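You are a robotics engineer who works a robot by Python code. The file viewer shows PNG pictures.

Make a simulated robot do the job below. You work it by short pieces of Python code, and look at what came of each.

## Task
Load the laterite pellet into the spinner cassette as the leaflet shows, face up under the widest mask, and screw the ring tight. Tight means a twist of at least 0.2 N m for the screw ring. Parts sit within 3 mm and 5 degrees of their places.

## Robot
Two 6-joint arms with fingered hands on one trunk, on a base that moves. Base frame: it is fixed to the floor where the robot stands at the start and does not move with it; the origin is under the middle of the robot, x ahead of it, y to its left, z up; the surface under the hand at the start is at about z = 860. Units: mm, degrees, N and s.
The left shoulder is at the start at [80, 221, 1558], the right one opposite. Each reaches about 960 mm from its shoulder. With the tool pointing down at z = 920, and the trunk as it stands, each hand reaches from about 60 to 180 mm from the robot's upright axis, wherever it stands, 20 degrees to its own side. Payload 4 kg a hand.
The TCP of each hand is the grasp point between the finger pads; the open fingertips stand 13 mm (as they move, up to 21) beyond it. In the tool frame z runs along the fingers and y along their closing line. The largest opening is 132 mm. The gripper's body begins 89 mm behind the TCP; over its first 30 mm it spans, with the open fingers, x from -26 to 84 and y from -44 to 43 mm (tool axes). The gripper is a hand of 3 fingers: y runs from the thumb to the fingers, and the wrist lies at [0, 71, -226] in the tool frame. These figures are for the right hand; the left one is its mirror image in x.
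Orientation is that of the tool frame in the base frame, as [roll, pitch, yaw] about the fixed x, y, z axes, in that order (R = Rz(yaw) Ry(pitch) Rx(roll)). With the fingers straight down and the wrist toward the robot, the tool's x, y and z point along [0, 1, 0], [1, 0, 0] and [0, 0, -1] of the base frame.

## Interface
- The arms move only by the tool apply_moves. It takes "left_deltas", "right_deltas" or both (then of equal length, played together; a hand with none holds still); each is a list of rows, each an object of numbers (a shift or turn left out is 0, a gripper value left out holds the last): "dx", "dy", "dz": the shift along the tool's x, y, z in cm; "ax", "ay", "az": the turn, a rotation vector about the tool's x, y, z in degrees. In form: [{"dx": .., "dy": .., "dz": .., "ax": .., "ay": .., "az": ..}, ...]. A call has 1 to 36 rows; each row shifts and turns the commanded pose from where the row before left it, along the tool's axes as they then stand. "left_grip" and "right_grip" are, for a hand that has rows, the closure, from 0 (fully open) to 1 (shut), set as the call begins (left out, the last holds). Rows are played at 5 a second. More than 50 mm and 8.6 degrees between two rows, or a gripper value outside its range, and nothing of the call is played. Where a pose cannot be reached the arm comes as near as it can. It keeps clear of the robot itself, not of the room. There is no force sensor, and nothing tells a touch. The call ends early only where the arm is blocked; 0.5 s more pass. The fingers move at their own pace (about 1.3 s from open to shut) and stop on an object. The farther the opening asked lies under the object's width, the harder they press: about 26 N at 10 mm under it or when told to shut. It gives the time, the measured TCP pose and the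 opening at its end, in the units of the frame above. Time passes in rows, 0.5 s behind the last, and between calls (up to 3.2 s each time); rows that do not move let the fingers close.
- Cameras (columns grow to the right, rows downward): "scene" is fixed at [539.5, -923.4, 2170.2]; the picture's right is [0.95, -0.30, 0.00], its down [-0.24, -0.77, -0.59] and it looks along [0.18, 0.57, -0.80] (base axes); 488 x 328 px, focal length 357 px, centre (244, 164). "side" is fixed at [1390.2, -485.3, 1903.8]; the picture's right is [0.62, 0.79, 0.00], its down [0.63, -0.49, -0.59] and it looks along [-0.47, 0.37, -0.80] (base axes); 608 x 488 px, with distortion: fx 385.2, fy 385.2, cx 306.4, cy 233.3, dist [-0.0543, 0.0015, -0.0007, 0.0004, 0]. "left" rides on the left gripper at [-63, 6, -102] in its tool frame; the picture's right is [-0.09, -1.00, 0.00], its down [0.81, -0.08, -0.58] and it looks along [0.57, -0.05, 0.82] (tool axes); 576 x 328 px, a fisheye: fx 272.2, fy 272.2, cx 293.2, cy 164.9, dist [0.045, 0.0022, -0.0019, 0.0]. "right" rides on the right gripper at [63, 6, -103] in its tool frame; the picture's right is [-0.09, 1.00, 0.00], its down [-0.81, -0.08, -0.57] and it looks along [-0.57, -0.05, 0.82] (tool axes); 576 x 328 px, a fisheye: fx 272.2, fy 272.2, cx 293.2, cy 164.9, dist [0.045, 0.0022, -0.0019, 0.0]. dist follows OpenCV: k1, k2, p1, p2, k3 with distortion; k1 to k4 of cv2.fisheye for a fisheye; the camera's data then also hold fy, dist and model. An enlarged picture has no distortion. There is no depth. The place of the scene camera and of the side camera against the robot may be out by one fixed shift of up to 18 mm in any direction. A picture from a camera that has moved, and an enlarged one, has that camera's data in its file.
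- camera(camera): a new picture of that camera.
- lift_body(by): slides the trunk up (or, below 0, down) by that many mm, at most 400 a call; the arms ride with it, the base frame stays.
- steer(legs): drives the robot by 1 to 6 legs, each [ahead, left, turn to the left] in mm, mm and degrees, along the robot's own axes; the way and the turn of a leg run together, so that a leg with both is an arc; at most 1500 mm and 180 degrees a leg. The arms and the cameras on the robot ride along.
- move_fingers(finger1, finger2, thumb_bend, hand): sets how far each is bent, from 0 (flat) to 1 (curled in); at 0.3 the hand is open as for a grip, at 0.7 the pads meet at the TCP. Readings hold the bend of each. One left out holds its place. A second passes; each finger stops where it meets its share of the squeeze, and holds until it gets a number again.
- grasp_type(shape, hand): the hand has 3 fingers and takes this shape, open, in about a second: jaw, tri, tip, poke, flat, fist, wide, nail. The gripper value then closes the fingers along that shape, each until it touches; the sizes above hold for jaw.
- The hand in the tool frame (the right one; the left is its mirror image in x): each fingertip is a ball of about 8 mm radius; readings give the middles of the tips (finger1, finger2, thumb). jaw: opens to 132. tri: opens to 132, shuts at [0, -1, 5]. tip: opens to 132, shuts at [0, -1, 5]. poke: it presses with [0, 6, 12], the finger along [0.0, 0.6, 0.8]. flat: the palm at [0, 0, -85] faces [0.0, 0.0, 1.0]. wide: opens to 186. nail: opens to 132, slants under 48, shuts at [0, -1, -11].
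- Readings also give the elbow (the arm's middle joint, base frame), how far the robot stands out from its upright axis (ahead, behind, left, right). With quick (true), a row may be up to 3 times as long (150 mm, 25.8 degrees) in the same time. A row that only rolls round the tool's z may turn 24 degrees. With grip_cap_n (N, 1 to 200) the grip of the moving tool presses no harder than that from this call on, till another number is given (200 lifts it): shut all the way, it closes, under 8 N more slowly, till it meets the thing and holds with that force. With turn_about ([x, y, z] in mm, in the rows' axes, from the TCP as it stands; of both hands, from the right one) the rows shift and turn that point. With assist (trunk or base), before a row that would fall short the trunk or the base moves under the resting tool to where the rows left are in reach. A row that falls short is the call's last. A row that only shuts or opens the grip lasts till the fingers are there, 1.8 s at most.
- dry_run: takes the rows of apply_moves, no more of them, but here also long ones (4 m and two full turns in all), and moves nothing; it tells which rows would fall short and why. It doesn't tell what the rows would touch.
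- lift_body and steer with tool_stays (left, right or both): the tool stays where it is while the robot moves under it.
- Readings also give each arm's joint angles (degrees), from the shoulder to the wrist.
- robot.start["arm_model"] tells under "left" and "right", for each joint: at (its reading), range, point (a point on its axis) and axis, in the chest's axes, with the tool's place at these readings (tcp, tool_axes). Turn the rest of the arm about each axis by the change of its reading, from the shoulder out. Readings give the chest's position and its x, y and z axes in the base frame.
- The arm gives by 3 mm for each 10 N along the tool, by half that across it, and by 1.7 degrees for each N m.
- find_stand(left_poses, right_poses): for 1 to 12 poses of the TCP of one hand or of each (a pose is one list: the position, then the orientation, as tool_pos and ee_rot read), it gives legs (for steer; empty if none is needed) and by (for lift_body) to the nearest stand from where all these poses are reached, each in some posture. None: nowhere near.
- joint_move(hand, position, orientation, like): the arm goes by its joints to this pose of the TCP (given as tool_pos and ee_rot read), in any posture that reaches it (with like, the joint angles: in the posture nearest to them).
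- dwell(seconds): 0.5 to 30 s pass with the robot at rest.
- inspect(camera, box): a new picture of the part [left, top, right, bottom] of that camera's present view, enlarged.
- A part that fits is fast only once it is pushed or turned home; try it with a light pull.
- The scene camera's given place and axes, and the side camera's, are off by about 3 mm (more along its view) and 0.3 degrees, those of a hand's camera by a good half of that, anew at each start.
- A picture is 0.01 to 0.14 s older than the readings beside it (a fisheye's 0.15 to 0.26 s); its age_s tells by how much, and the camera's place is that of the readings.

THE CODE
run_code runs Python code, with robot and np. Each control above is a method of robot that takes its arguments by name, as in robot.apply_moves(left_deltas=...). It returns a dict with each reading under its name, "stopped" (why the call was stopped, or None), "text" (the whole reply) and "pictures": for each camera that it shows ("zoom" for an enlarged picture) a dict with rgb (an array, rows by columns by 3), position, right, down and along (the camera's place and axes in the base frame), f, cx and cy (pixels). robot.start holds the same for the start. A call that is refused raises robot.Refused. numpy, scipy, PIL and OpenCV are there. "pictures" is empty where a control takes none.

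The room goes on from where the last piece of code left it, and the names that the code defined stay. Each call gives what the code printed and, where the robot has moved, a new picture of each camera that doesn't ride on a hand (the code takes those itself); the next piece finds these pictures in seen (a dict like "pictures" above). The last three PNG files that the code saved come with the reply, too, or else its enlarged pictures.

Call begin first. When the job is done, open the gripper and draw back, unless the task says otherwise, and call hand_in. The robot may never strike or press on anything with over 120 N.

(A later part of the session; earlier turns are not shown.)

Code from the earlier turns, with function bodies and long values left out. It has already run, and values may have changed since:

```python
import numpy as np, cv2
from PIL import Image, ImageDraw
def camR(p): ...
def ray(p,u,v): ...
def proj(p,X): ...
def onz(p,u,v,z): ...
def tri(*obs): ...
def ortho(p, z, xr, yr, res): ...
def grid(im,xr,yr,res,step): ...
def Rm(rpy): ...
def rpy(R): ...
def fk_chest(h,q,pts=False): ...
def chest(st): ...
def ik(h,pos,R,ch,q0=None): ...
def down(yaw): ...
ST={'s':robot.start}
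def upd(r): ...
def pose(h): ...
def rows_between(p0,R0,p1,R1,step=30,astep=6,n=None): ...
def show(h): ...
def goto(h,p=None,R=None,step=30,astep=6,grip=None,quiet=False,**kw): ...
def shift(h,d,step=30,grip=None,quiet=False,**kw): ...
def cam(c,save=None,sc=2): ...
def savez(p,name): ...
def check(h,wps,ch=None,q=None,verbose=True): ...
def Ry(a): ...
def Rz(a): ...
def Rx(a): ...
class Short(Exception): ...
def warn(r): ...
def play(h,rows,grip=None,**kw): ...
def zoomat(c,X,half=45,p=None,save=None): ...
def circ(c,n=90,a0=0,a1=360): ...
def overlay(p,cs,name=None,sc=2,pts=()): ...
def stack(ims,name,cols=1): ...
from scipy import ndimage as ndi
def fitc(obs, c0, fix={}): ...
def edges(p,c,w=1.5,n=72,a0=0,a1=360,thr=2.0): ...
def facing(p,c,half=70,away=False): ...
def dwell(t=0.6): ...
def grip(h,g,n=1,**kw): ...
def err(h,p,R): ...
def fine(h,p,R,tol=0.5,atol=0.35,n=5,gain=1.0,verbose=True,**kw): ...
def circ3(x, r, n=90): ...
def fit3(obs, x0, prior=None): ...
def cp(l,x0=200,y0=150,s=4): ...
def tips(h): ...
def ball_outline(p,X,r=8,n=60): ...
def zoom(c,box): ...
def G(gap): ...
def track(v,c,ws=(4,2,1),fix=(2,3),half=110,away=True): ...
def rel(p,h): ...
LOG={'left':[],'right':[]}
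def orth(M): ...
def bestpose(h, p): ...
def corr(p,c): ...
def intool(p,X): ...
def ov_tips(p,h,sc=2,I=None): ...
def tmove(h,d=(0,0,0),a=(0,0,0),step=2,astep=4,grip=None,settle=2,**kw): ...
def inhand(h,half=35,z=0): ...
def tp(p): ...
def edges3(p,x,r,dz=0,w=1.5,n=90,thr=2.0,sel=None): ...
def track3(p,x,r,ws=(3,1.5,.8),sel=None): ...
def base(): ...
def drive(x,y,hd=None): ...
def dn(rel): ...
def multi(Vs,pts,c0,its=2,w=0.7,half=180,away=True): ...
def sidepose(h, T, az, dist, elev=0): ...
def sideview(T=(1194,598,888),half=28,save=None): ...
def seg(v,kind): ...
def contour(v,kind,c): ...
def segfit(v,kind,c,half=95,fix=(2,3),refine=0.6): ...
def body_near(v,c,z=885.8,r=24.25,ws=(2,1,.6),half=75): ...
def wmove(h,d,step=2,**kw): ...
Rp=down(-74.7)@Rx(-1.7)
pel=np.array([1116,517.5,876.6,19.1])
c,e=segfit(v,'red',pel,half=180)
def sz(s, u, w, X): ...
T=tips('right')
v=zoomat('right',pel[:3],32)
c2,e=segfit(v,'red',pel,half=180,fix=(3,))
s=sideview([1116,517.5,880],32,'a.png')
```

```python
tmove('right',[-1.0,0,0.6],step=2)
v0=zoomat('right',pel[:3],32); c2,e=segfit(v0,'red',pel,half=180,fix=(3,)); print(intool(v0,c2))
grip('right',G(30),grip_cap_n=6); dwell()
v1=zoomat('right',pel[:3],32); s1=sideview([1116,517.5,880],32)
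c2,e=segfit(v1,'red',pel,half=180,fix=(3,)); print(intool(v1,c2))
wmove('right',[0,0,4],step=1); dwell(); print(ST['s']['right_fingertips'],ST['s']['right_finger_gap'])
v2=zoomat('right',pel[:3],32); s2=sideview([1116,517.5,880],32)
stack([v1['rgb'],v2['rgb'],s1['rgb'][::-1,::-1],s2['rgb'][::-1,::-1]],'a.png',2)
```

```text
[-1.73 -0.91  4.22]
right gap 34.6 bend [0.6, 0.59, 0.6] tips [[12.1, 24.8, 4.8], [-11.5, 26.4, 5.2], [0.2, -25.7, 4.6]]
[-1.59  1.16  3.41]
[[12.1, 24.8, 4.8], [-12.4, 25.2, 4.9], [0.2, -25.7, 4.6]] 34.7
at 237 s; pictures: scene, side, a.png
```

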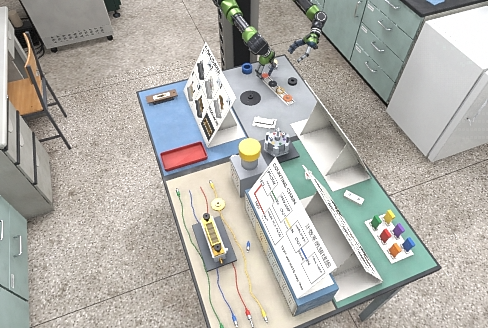

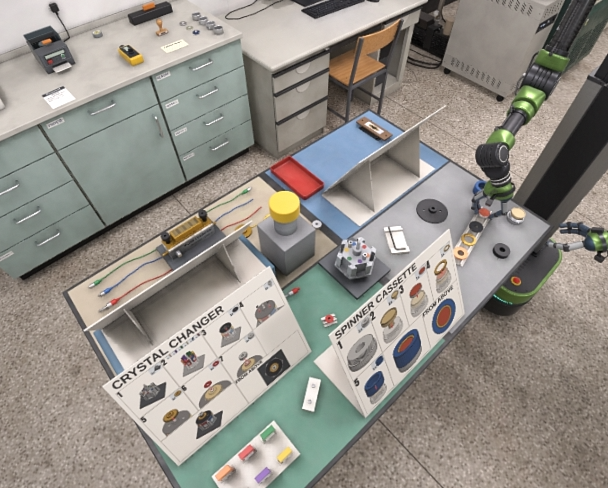

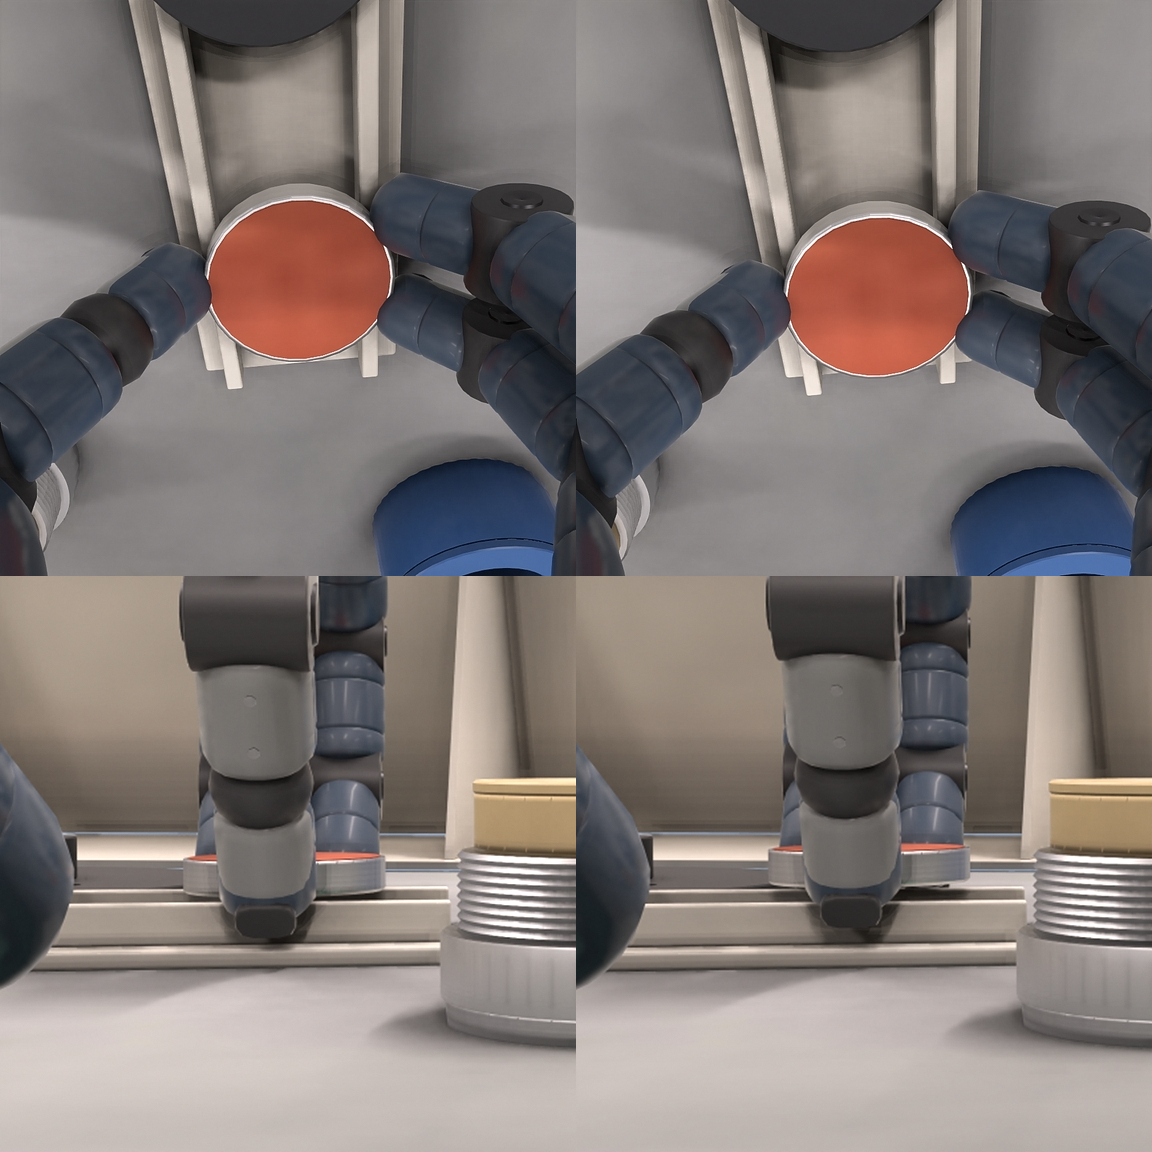

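```python
def pel_inhand():
    v=inhand('right',32,3); q=tp(v); pts=contour(q,'red',np.array([0,0,3.]))[::3]
    x,e=fit3([(q,pts,19.0,0)],[0,0,3,0,0]); return x,e
print(pel_inhand())
wmove('right',[0,0,45],step=5); dwell(); print(pel_inhand())
Rq=down(-112)@Rx(-1.7)
goto('right',[1194,596.5,926],Rq,step=8,astep=4); dwell(); print(pel_inhand())
goto('right',[1194,596.5,914],Rq,step=3); dwell()
s=sideview((1194,598,896),28,'a.png')
v=zoomat('right',[1194,597,903],32); Image.fromarray(v['rgb']).resize((1152,1152),Image.LANCZOS).save('b.png')
```

```text
(array([-1.83,  1.14,  3.83,  2.38, -0.49]), 0.10735779110645982)
(array([-1.83,  1.17,  3.85,  2.37, -0.44]), 0.11021324771134156)
right pos [1193.9  596.7  925.5] rot [ 178.4    0.  -111.8] gap 34.7 q [-25.7  -1.8   0.   93.6  26.  -62.5 135.2] t 243.2
(array([-1.82,  1.15,  3.83,  2.5 , -0.54]), 0.11725995063767783)
right pos [1194.4  596.1  917.1] rot [ 178.4    0.  -112.3] gap 34.7 q [-26.   -1.4   0.   91.4  26.1 -60.5 135. ] t 244.9
at 245 s; pictures: scene, side, a.png, b.png
```

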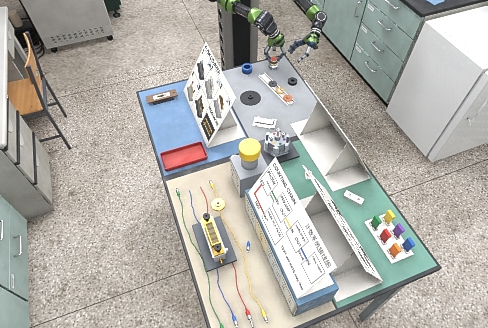

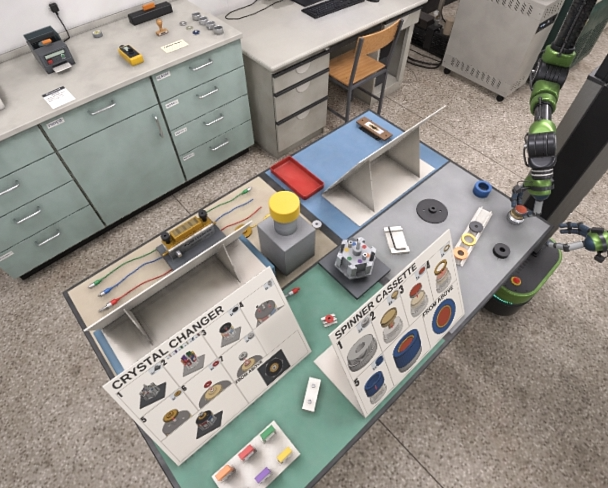

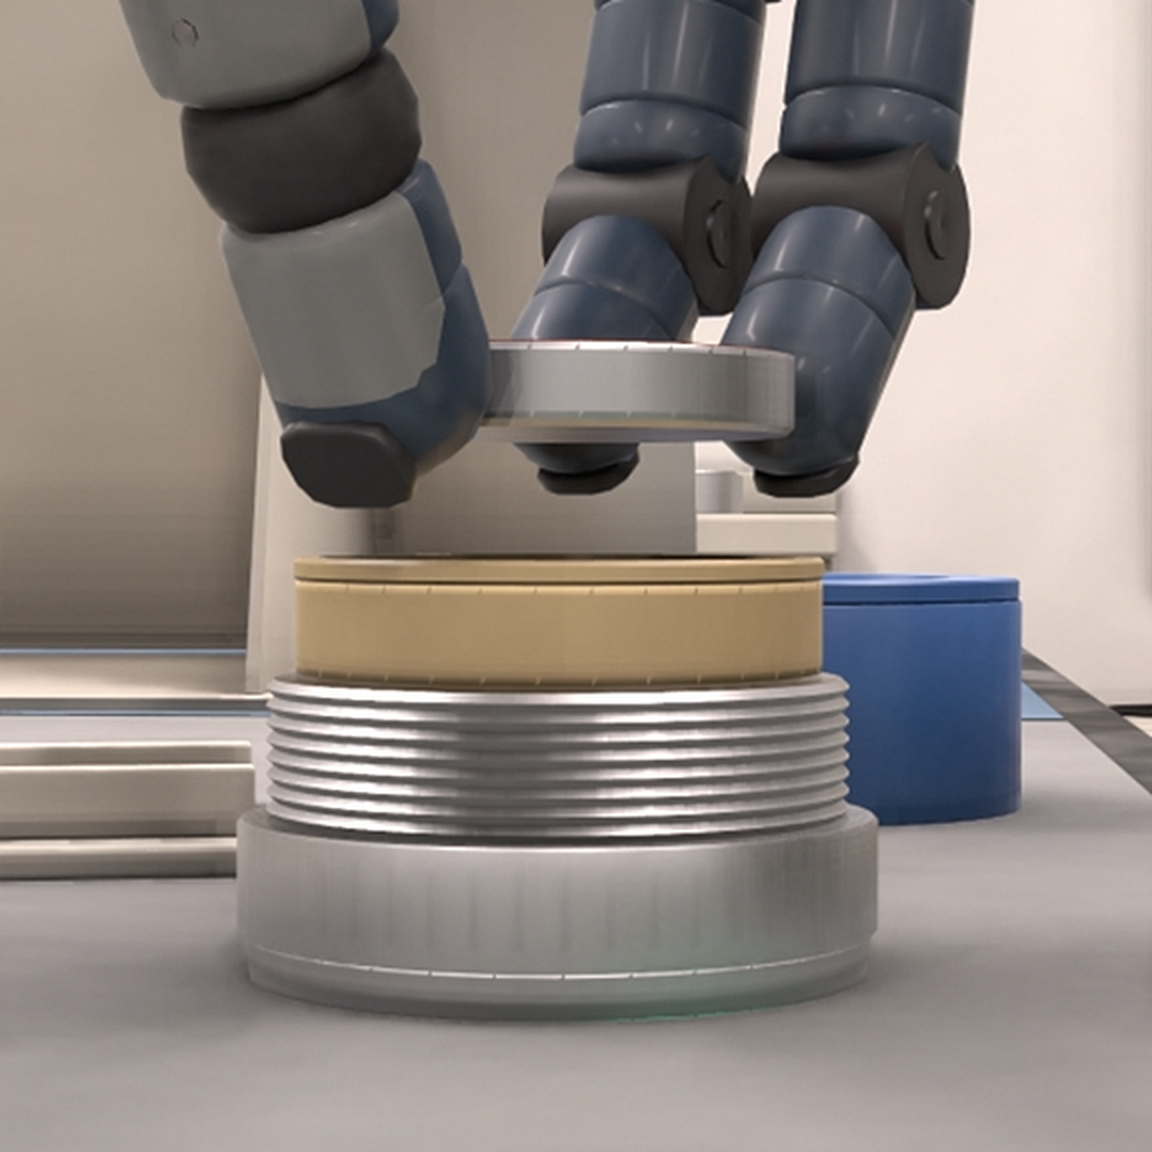

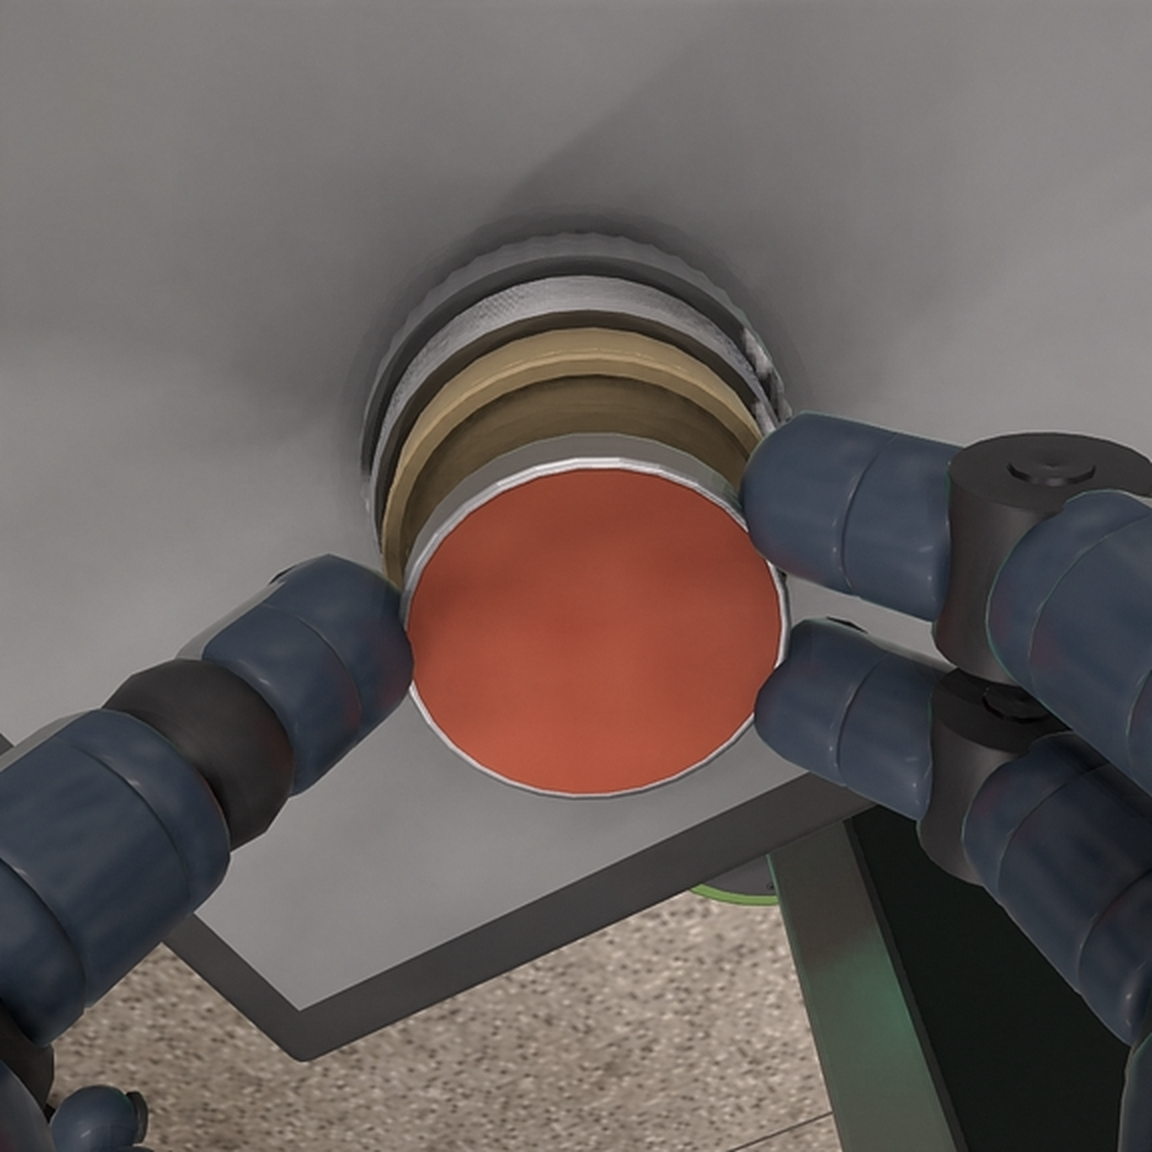

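```python
wmove('right',[0,0,-7],step=1.5); dwell()
s=sideview((1194,598,896),28,'a.png')
v=zoomat('right',[1194,597,901],30)
def offset_top(v,dz,kind='red',r=19.0,rin=20.3):
    p0,R0=v['tool']; pts=contour(v,kind,p0+[0,0,-3])[::3]
    x,e=fit3([(v,pts,r,0)],[p0[0],p0[1],p0[2]-3,0,0])
    c=np.array([x[0],x[1],x[2]-dz,rin])
    for w in (2,1,.6): c,e2=fitc([(v,edges(v,c,w,**facing(v,c,60,False)))],c,{2:c[2],3:rin})
    return x,c,e,e2
x,c,e,e2=offset_top(v,11.0); print(x,c,e,e2,'offset',x[:2]-c[:2],'lateral',(x[:2]-c[:2])@v['right'][:2])
overlay(v,[c,[x[0],x[1],x[2],19]],'b.png')
```

```text
[1194.75  599.08  904.61    0.21   -1.01] [1194.02  597.35  893.61   20.3 ] 0.1230096493223788 0.21298692771174096 offset [0.73 1.73] lateral 0.15152273332634977
at 248 s; pictures: scene, side, a.png, b.png
```

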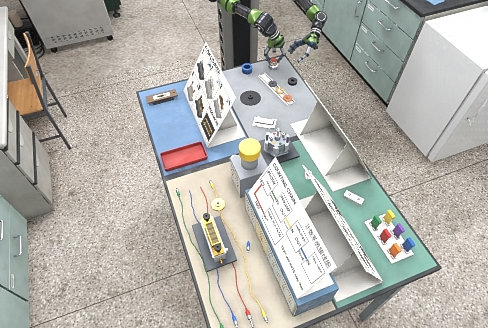

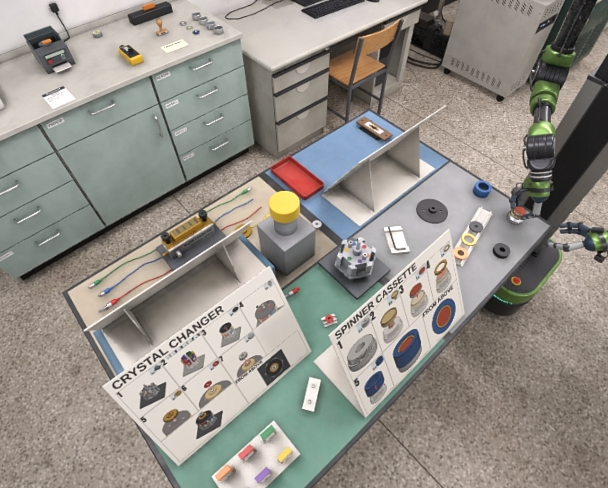

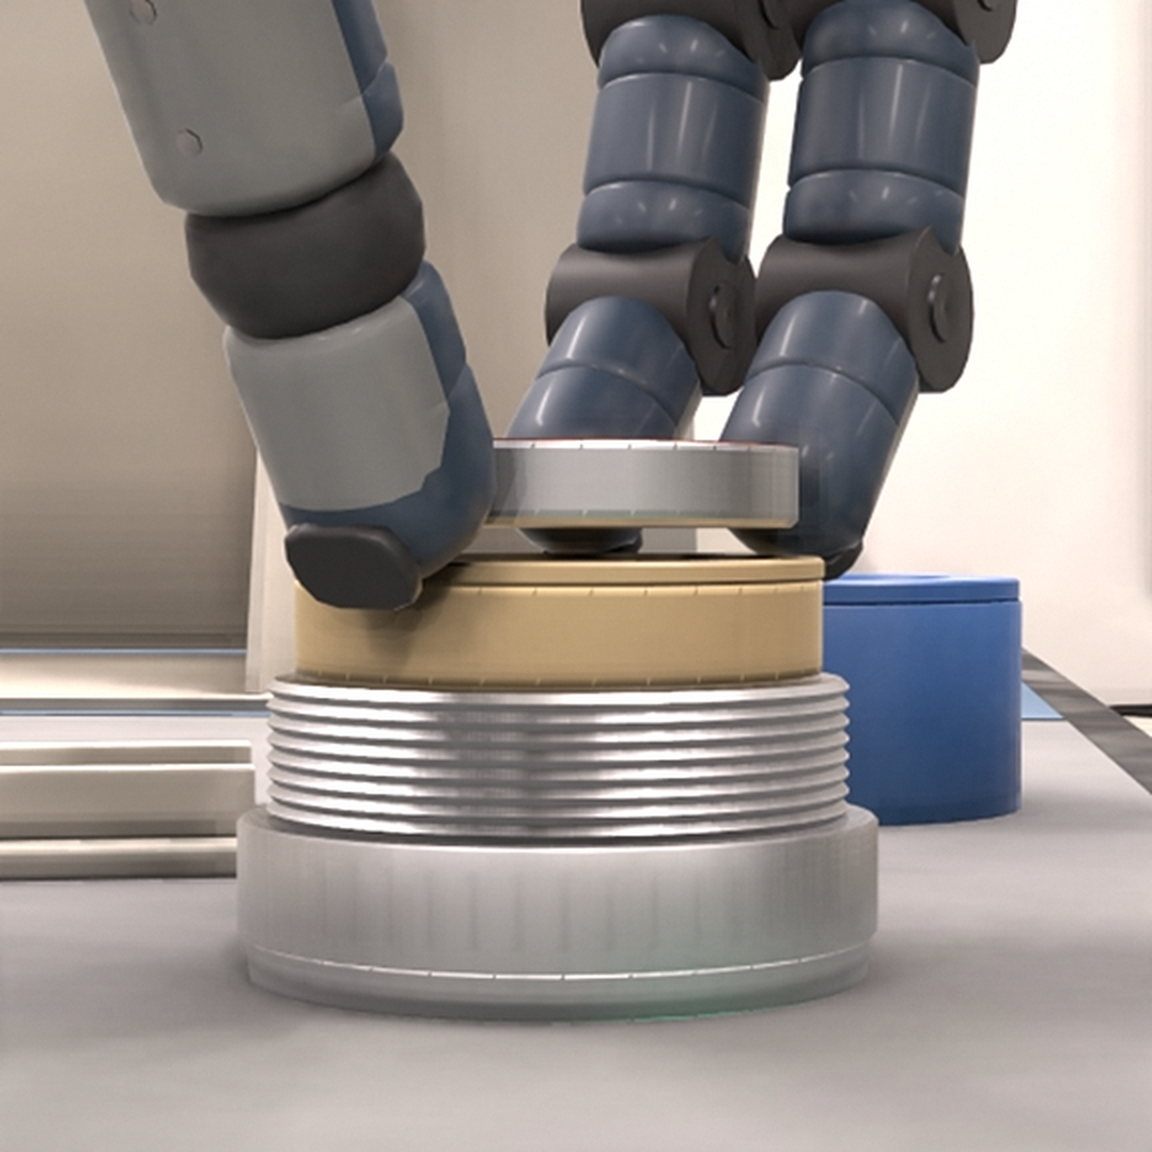

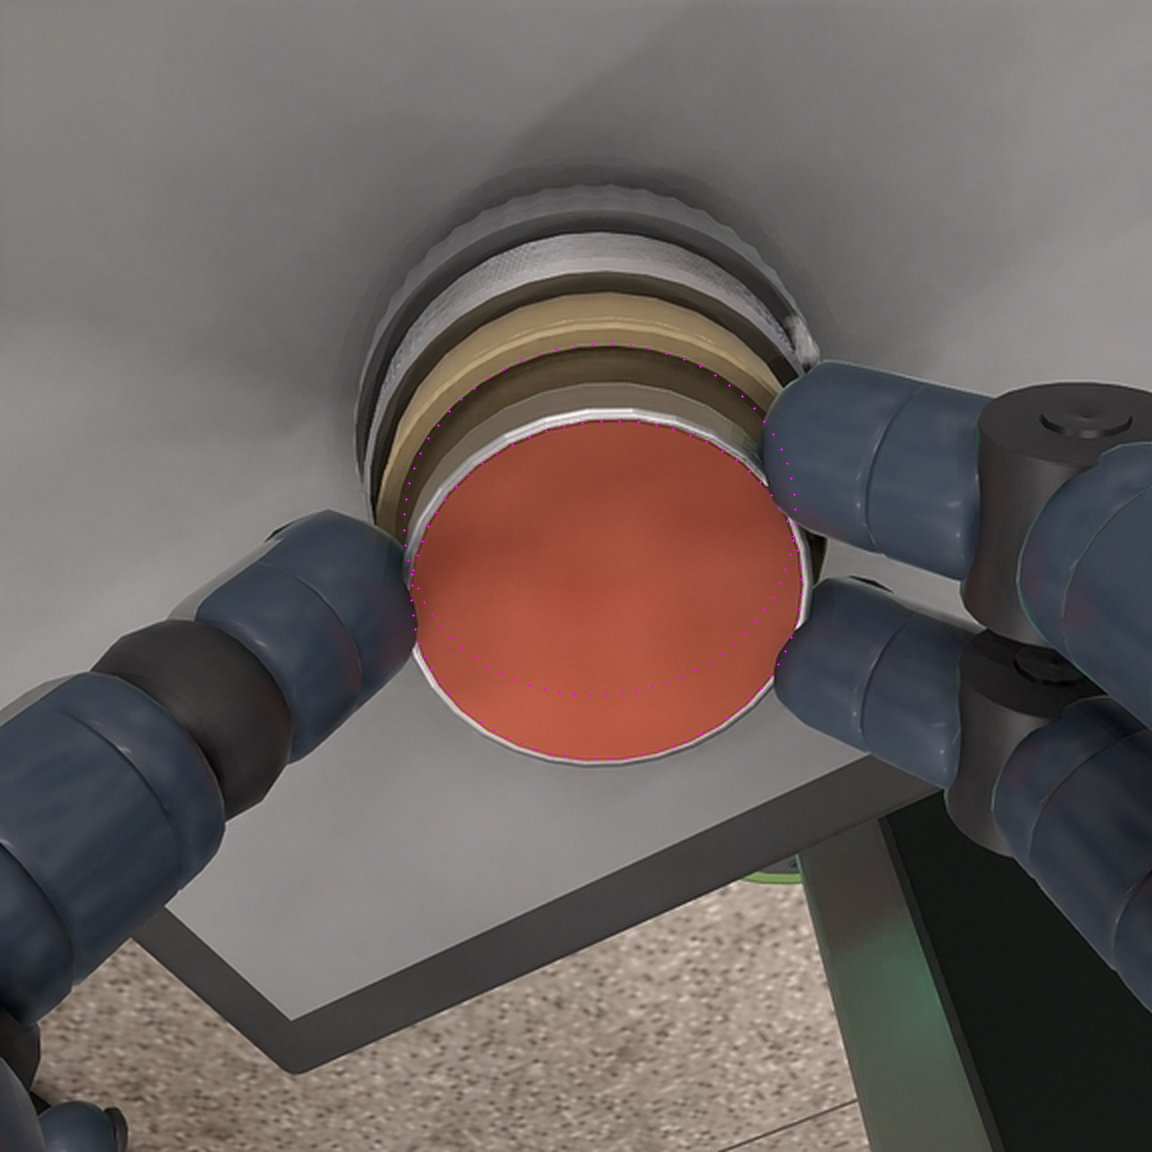

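```python
wmove('right',[-0.3,-0.95,-1.0],step=0.7); dwell()
s=sideview((1194,598,896),28,'a.png')
v=zoomat('right',[1194,597,901],30)
x,c,e,e2=offset_top(v,9.0); print(x,c,e,e2,'offset',x[:2]-c[:2],'lateral',(x[:2]-c[:2])@v['right'][:2])
```

```text
[1193.32  597.6   902.91    0.43   -0.05] [1193.31  595.8   893.91   20.3 ] 0.11524658825624212 0.1789670819650068 offset [0.01 1.8 ] lateral 0.8284756243017098
at 249 s; pictures: scene, side, a.png
```

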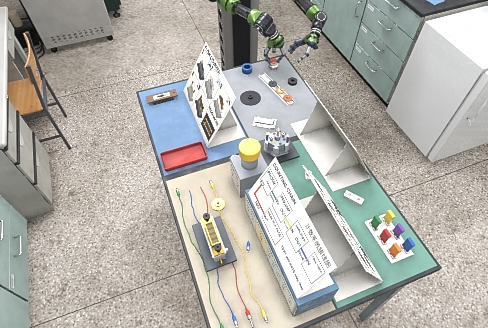

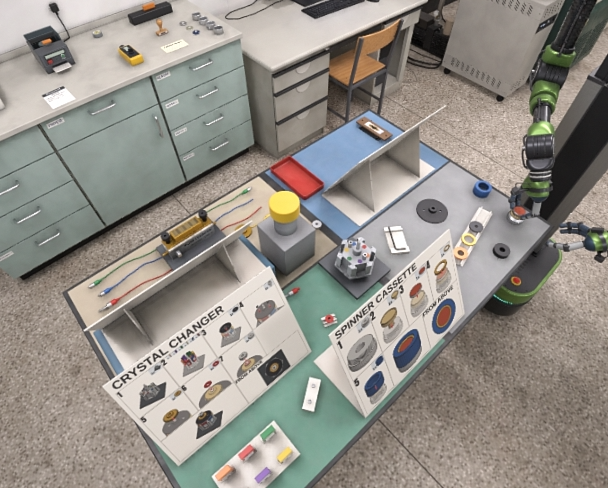

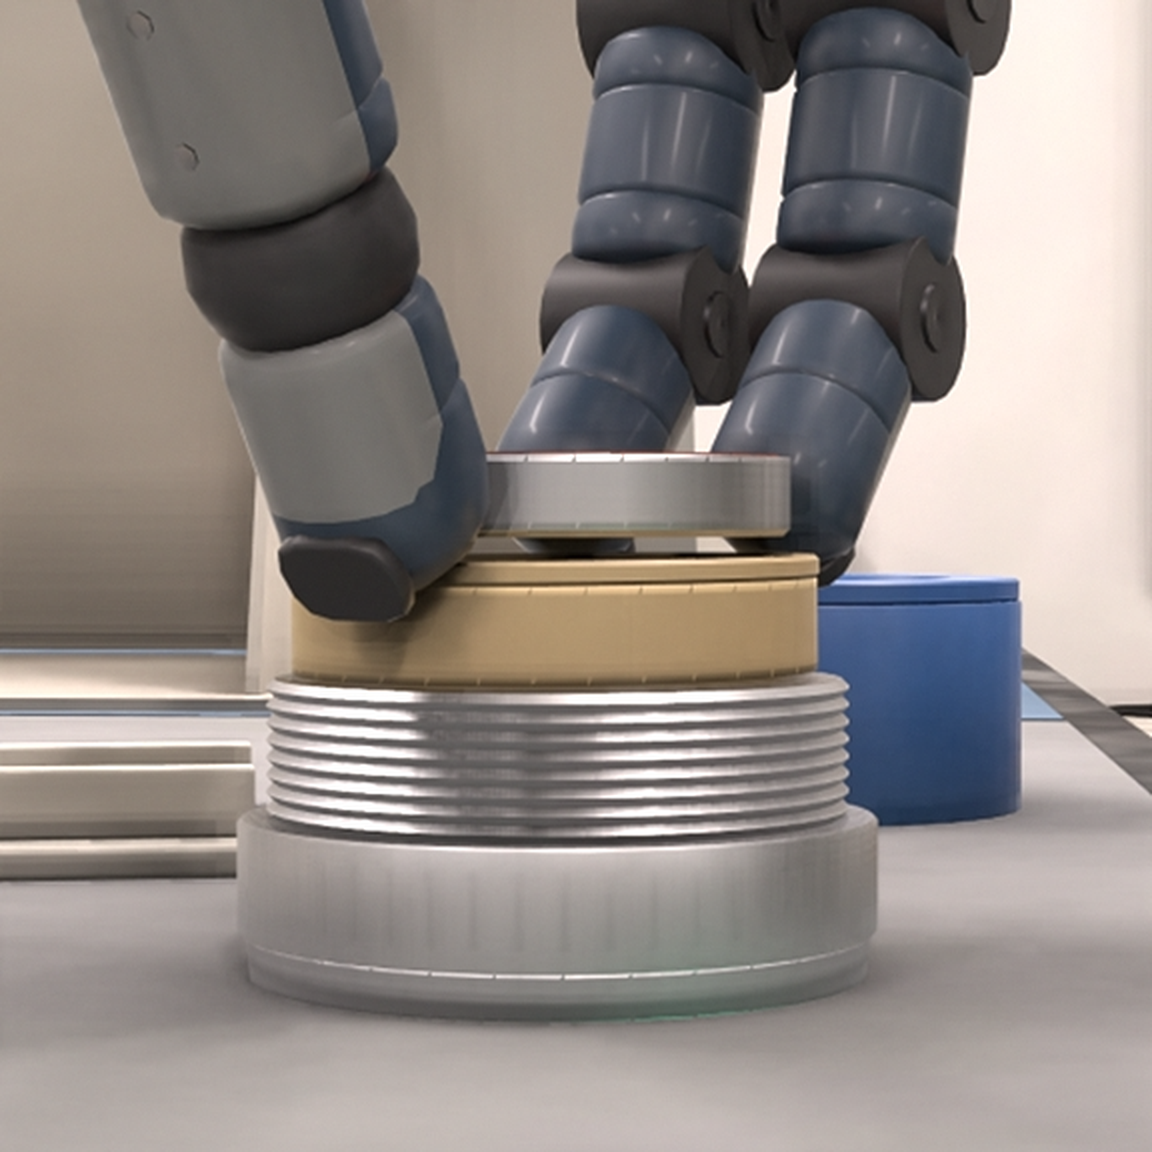

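```python
def side_edges(s,rows,lo,hi):
    im=ndi.gaussian_filter(s['rgb'][::-1,::-1].astype(float),(0.8,0.8,0)); out=[]
    for r in rows:
        g=np.linalg.norm(np.gradient(im[r//2,lo//2:hi//2],axis=0),axis=1); i=np.argmax(g); 
        k=slice(max(i-1,0),i+2); out.append(2*(lo//2+np.sum(np.arange(len(g))[k]*g[k])/g[k].sum())+.5)
    return np.array(out)
wmove('right',[0.7,-0.4,0.6],step=0.7); dwell()
s=sideview((1194,598,896),28,'a.png')
v=zoomat('right',[1194,597,901],30)
x,c,e,e2=offset_top(v,9.3); print(x,c,e,e2,'offset',x[:2]-c[:2],'lateral',(x[:2]-c[:2])@v['right'][:2])
```

```text
[1194.59  597.74  903.28    0.53   -0.21] [1193.56  596.81  893.98   20.3 ] 0.1053060317893642 0.14428639322598374 offset [1.03 0.93] lateral -0.48522186039454
at 251 s; pictures: scene, side, a.png
```

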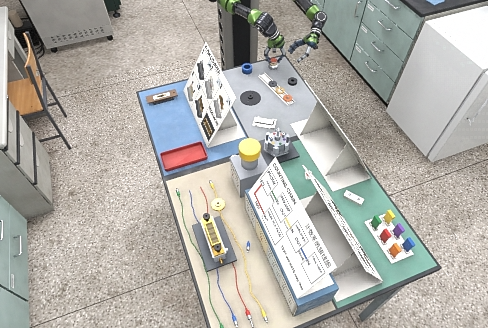

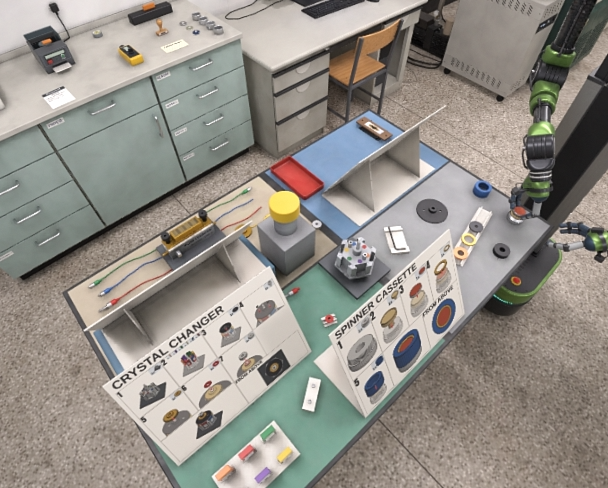

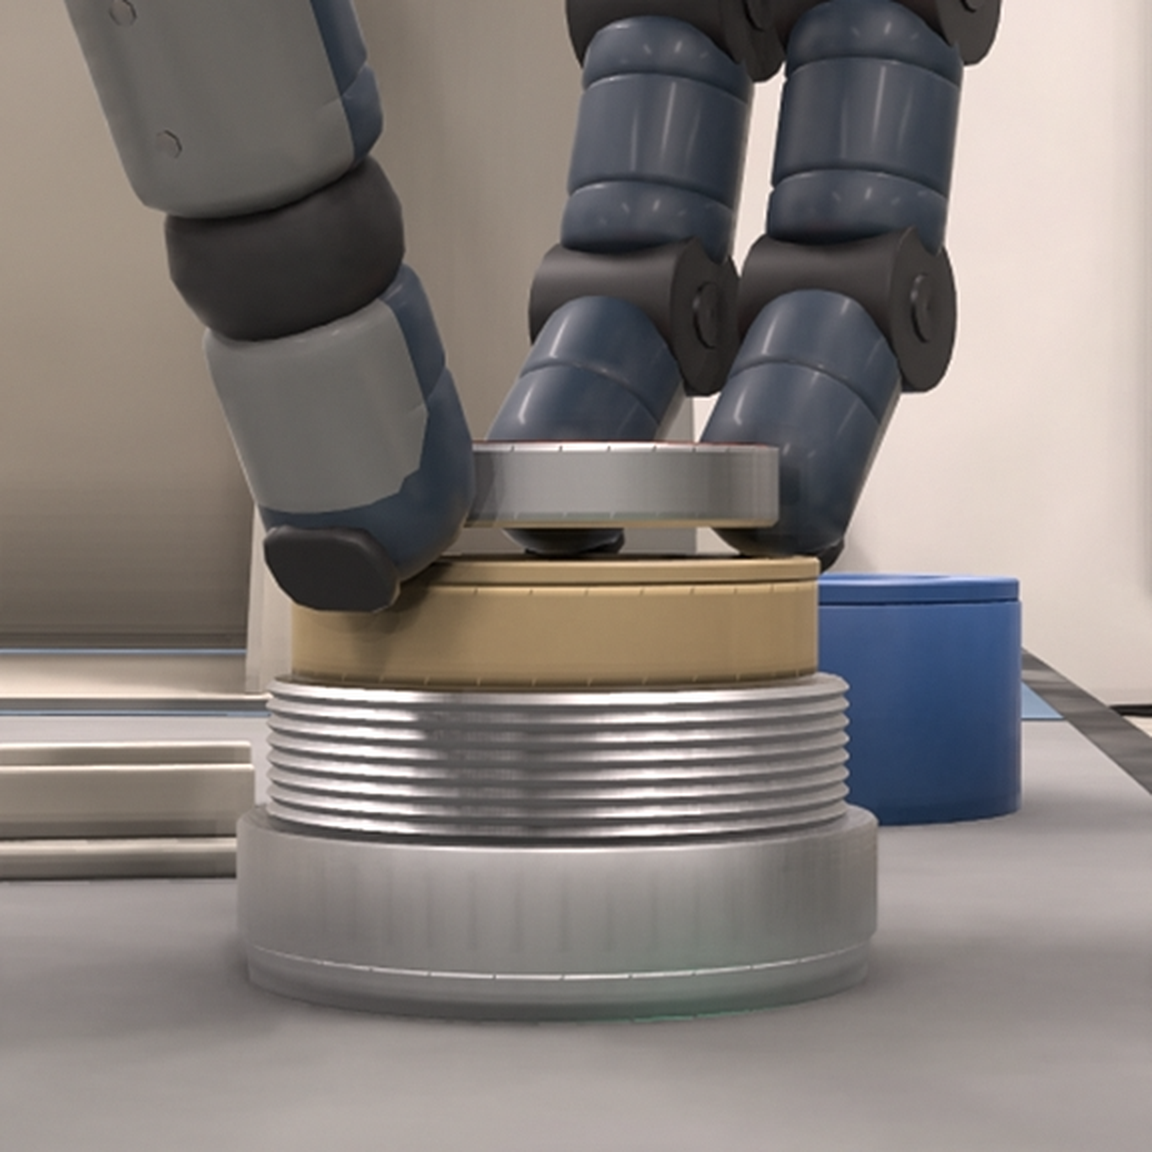

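```python
wmove('right',[-0.2,0.35,-1.0],step=0.5); dwell()
s=sideview((1194,598,896),28,'a.png')
v=zoomat('right',[1194,597,901],30)
x,c,e,e2=offset_top(v,8.9); print(x,c,e,e2,'offset',x[:2]-c[:2],'lateral',(x[:2]-c[:2])@v['right'][:2])
```

```text
[1194.4   598.05  902.75    0.69   -0.23] [1193.14  597.37  893.85   20.3 ] 0.1095922289323422 0.2020413401123563 offset [1.26 0.68] lateral -0.7986099819092216
at 253 s; pictures: scene, side, a.png
```

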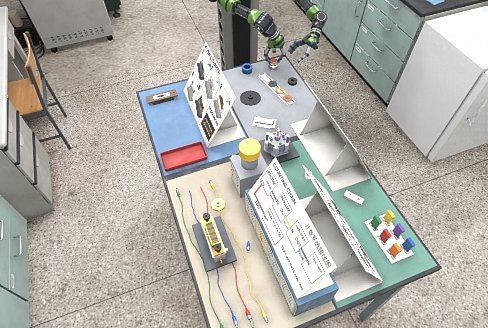

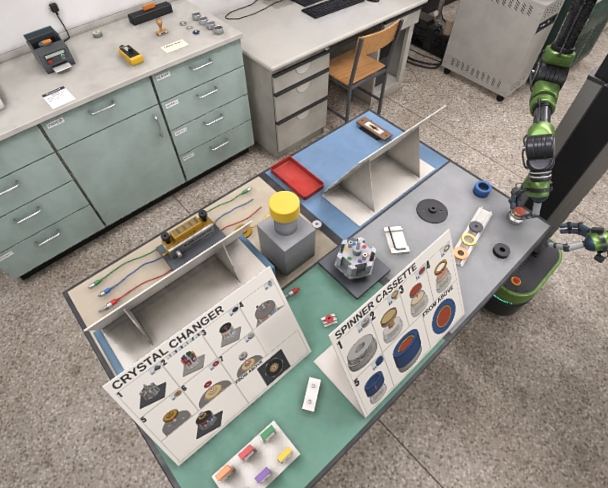

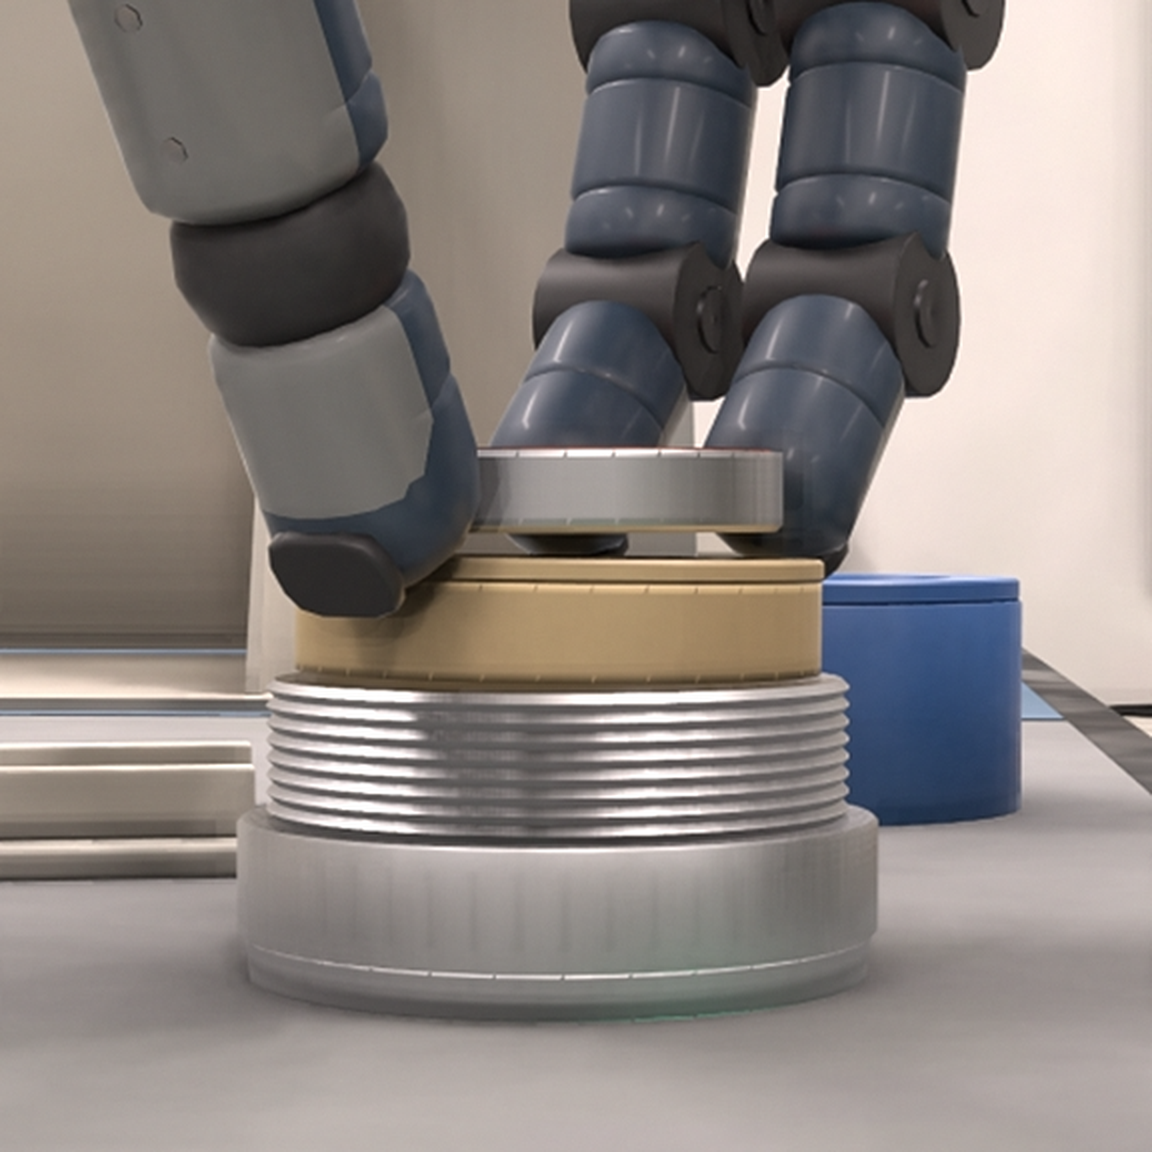

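```python
wmove('right',[-0.45,0.25,-0.5],step=0.5); dwell()
s=sideview((1194,598,896),28,'a.png')
v=zoomat('right',[1194,597,901],30)
x,c,e,e2=offset_top(v,8.9); print(x,c,e,e2,'offset',x[:2]-c[:2],'lateral',(x[:2]-c[:2])@v['right'][:2])
```

```text
[1194.03  597.63  903.01    0.63   -0.07] [1192.81  597.05  894.11   20.3 ] 0.1317717285019161 0.18226302772947012 offset [1.22 0.57] lateral -0.8160346721343893
at 254 s; pictures: scene, side, a.png
```

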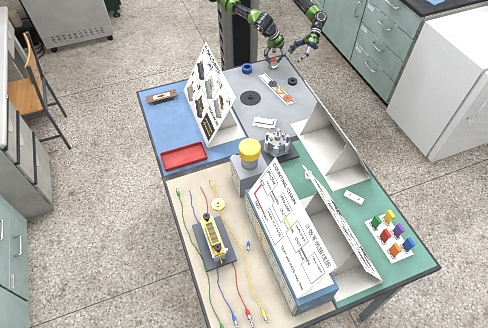

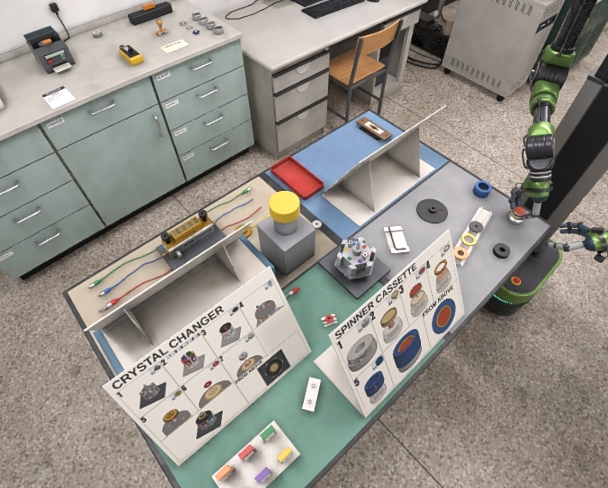

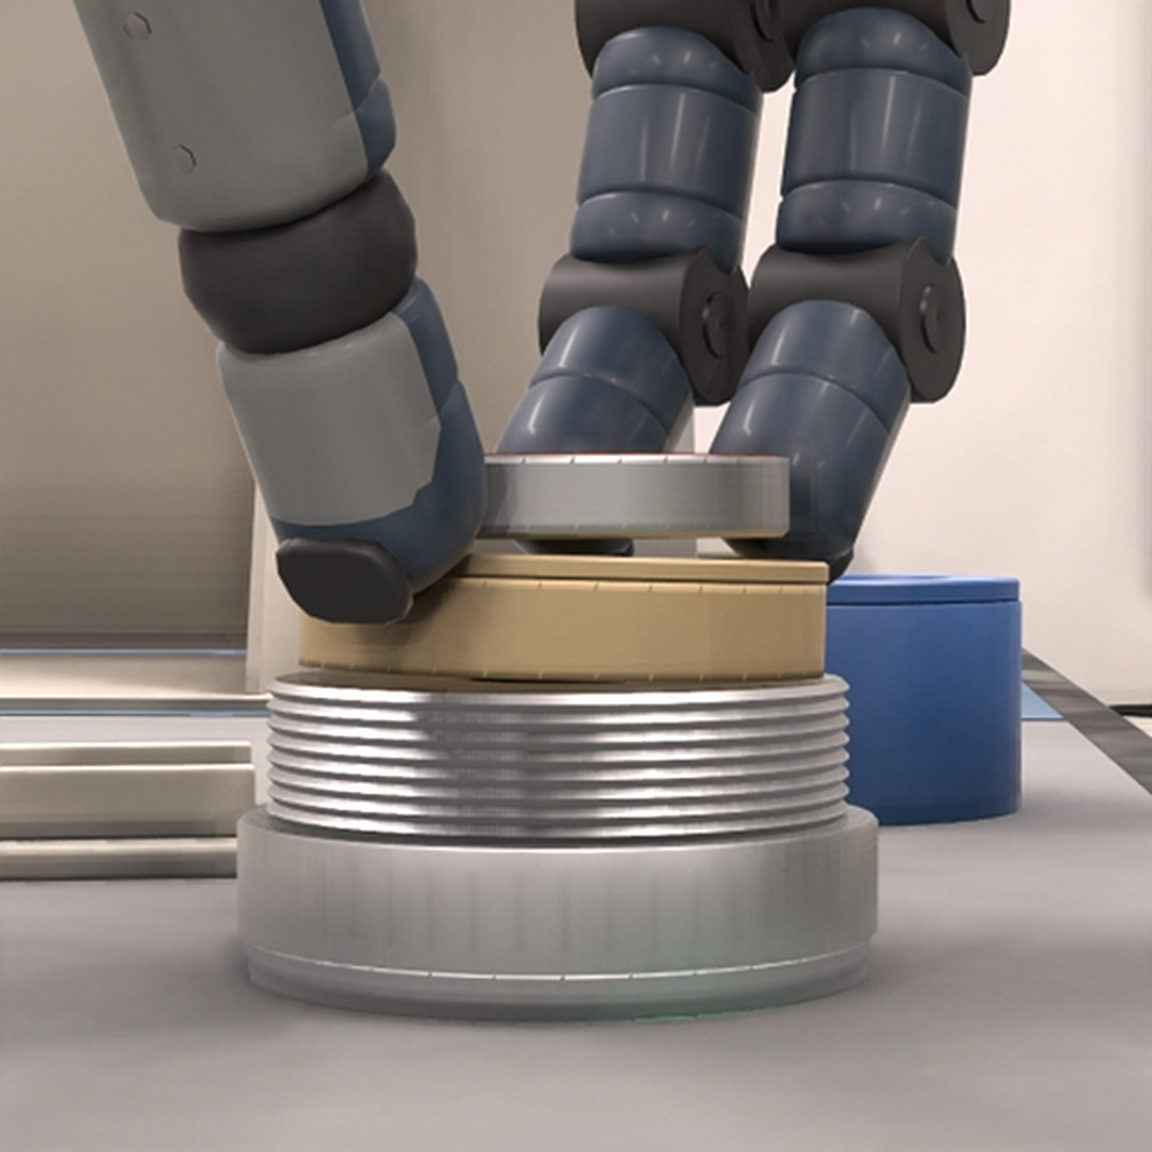

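```python
wmove('right',[0,0,1.1],step=0.5); dwell()
s=sideview((1194,598,896),28,'a.png')
v=zoomat('right',[1194,597,901],30)
x,c,e,e2=offset_top(v,9.7); print(x,c,e,e2,'offset',x[:2]-c[:2],'lateral',(x[:2]-c[:2])@v['right'][:2])
```

```text
[1194.62  597.33  903.33    0.75   -0.32] [1193.68  596.58  893.63   20.3 ] 0.12297096200107453 0.18077301191586823 offset [0.94 0.74] lateral -0.4879152703539203
at 256 s; pictures: scene, side, a.png
```

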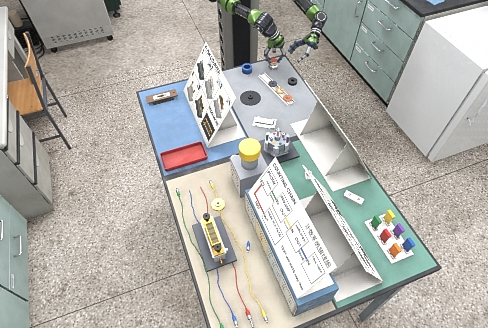

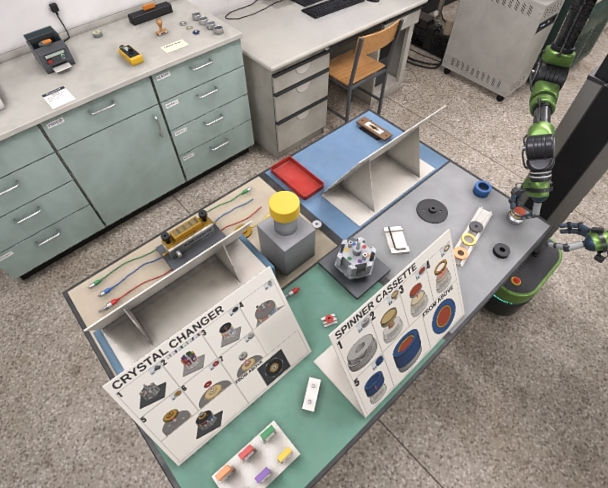

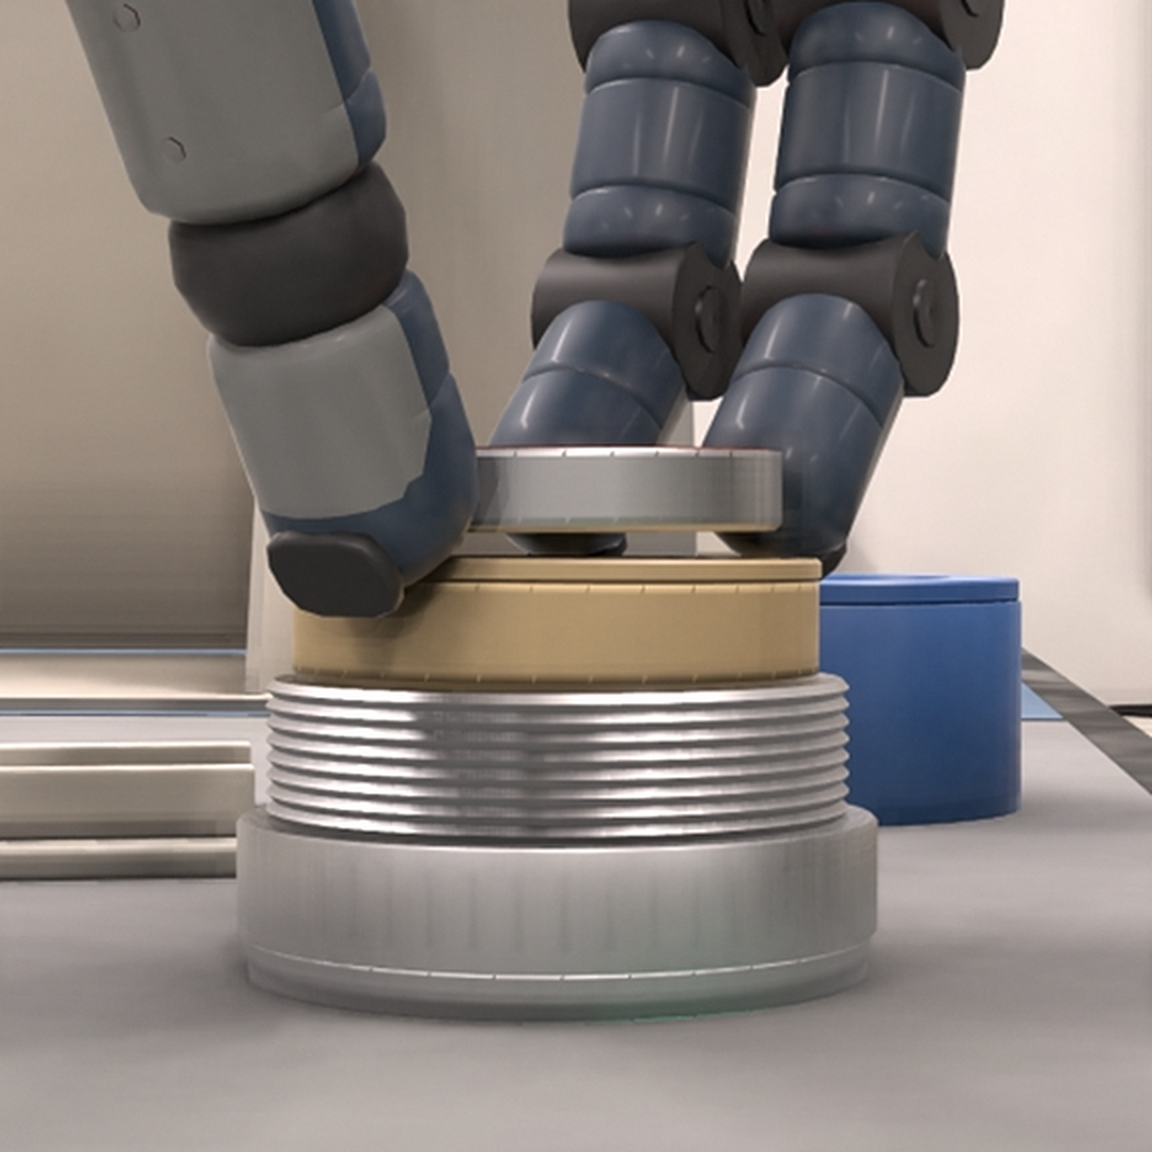

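```python
wmove('right',[-0.5,0.3,0.2],step=0.5); dwell()
v=zoomat('right',[1194,597,901],30)
x,c,e,e2=offset_top(v,9.7); lat=(x[:2]-c[:2])@v['right'][:2]; print('offset',x[:2]-c[:2],'lateral',lat)
s0=sideview((1194,598,896),28)
if abs(lat)<0.45:
    grip('right',G(44)); dwell(1)
s=sideview((1194,598,896),28)
stack([s0['rgb'][::-1,::-1],s['rgb'][::-1,::-1]],'a.png',2)
v=zoomat('right',[1194,597,901],30,save='b.png')
```

```text
offset [-0.36  1.71] lateral 1.1095556485925382
at 257 s; pictures: scene, side, a.png, b.png
```

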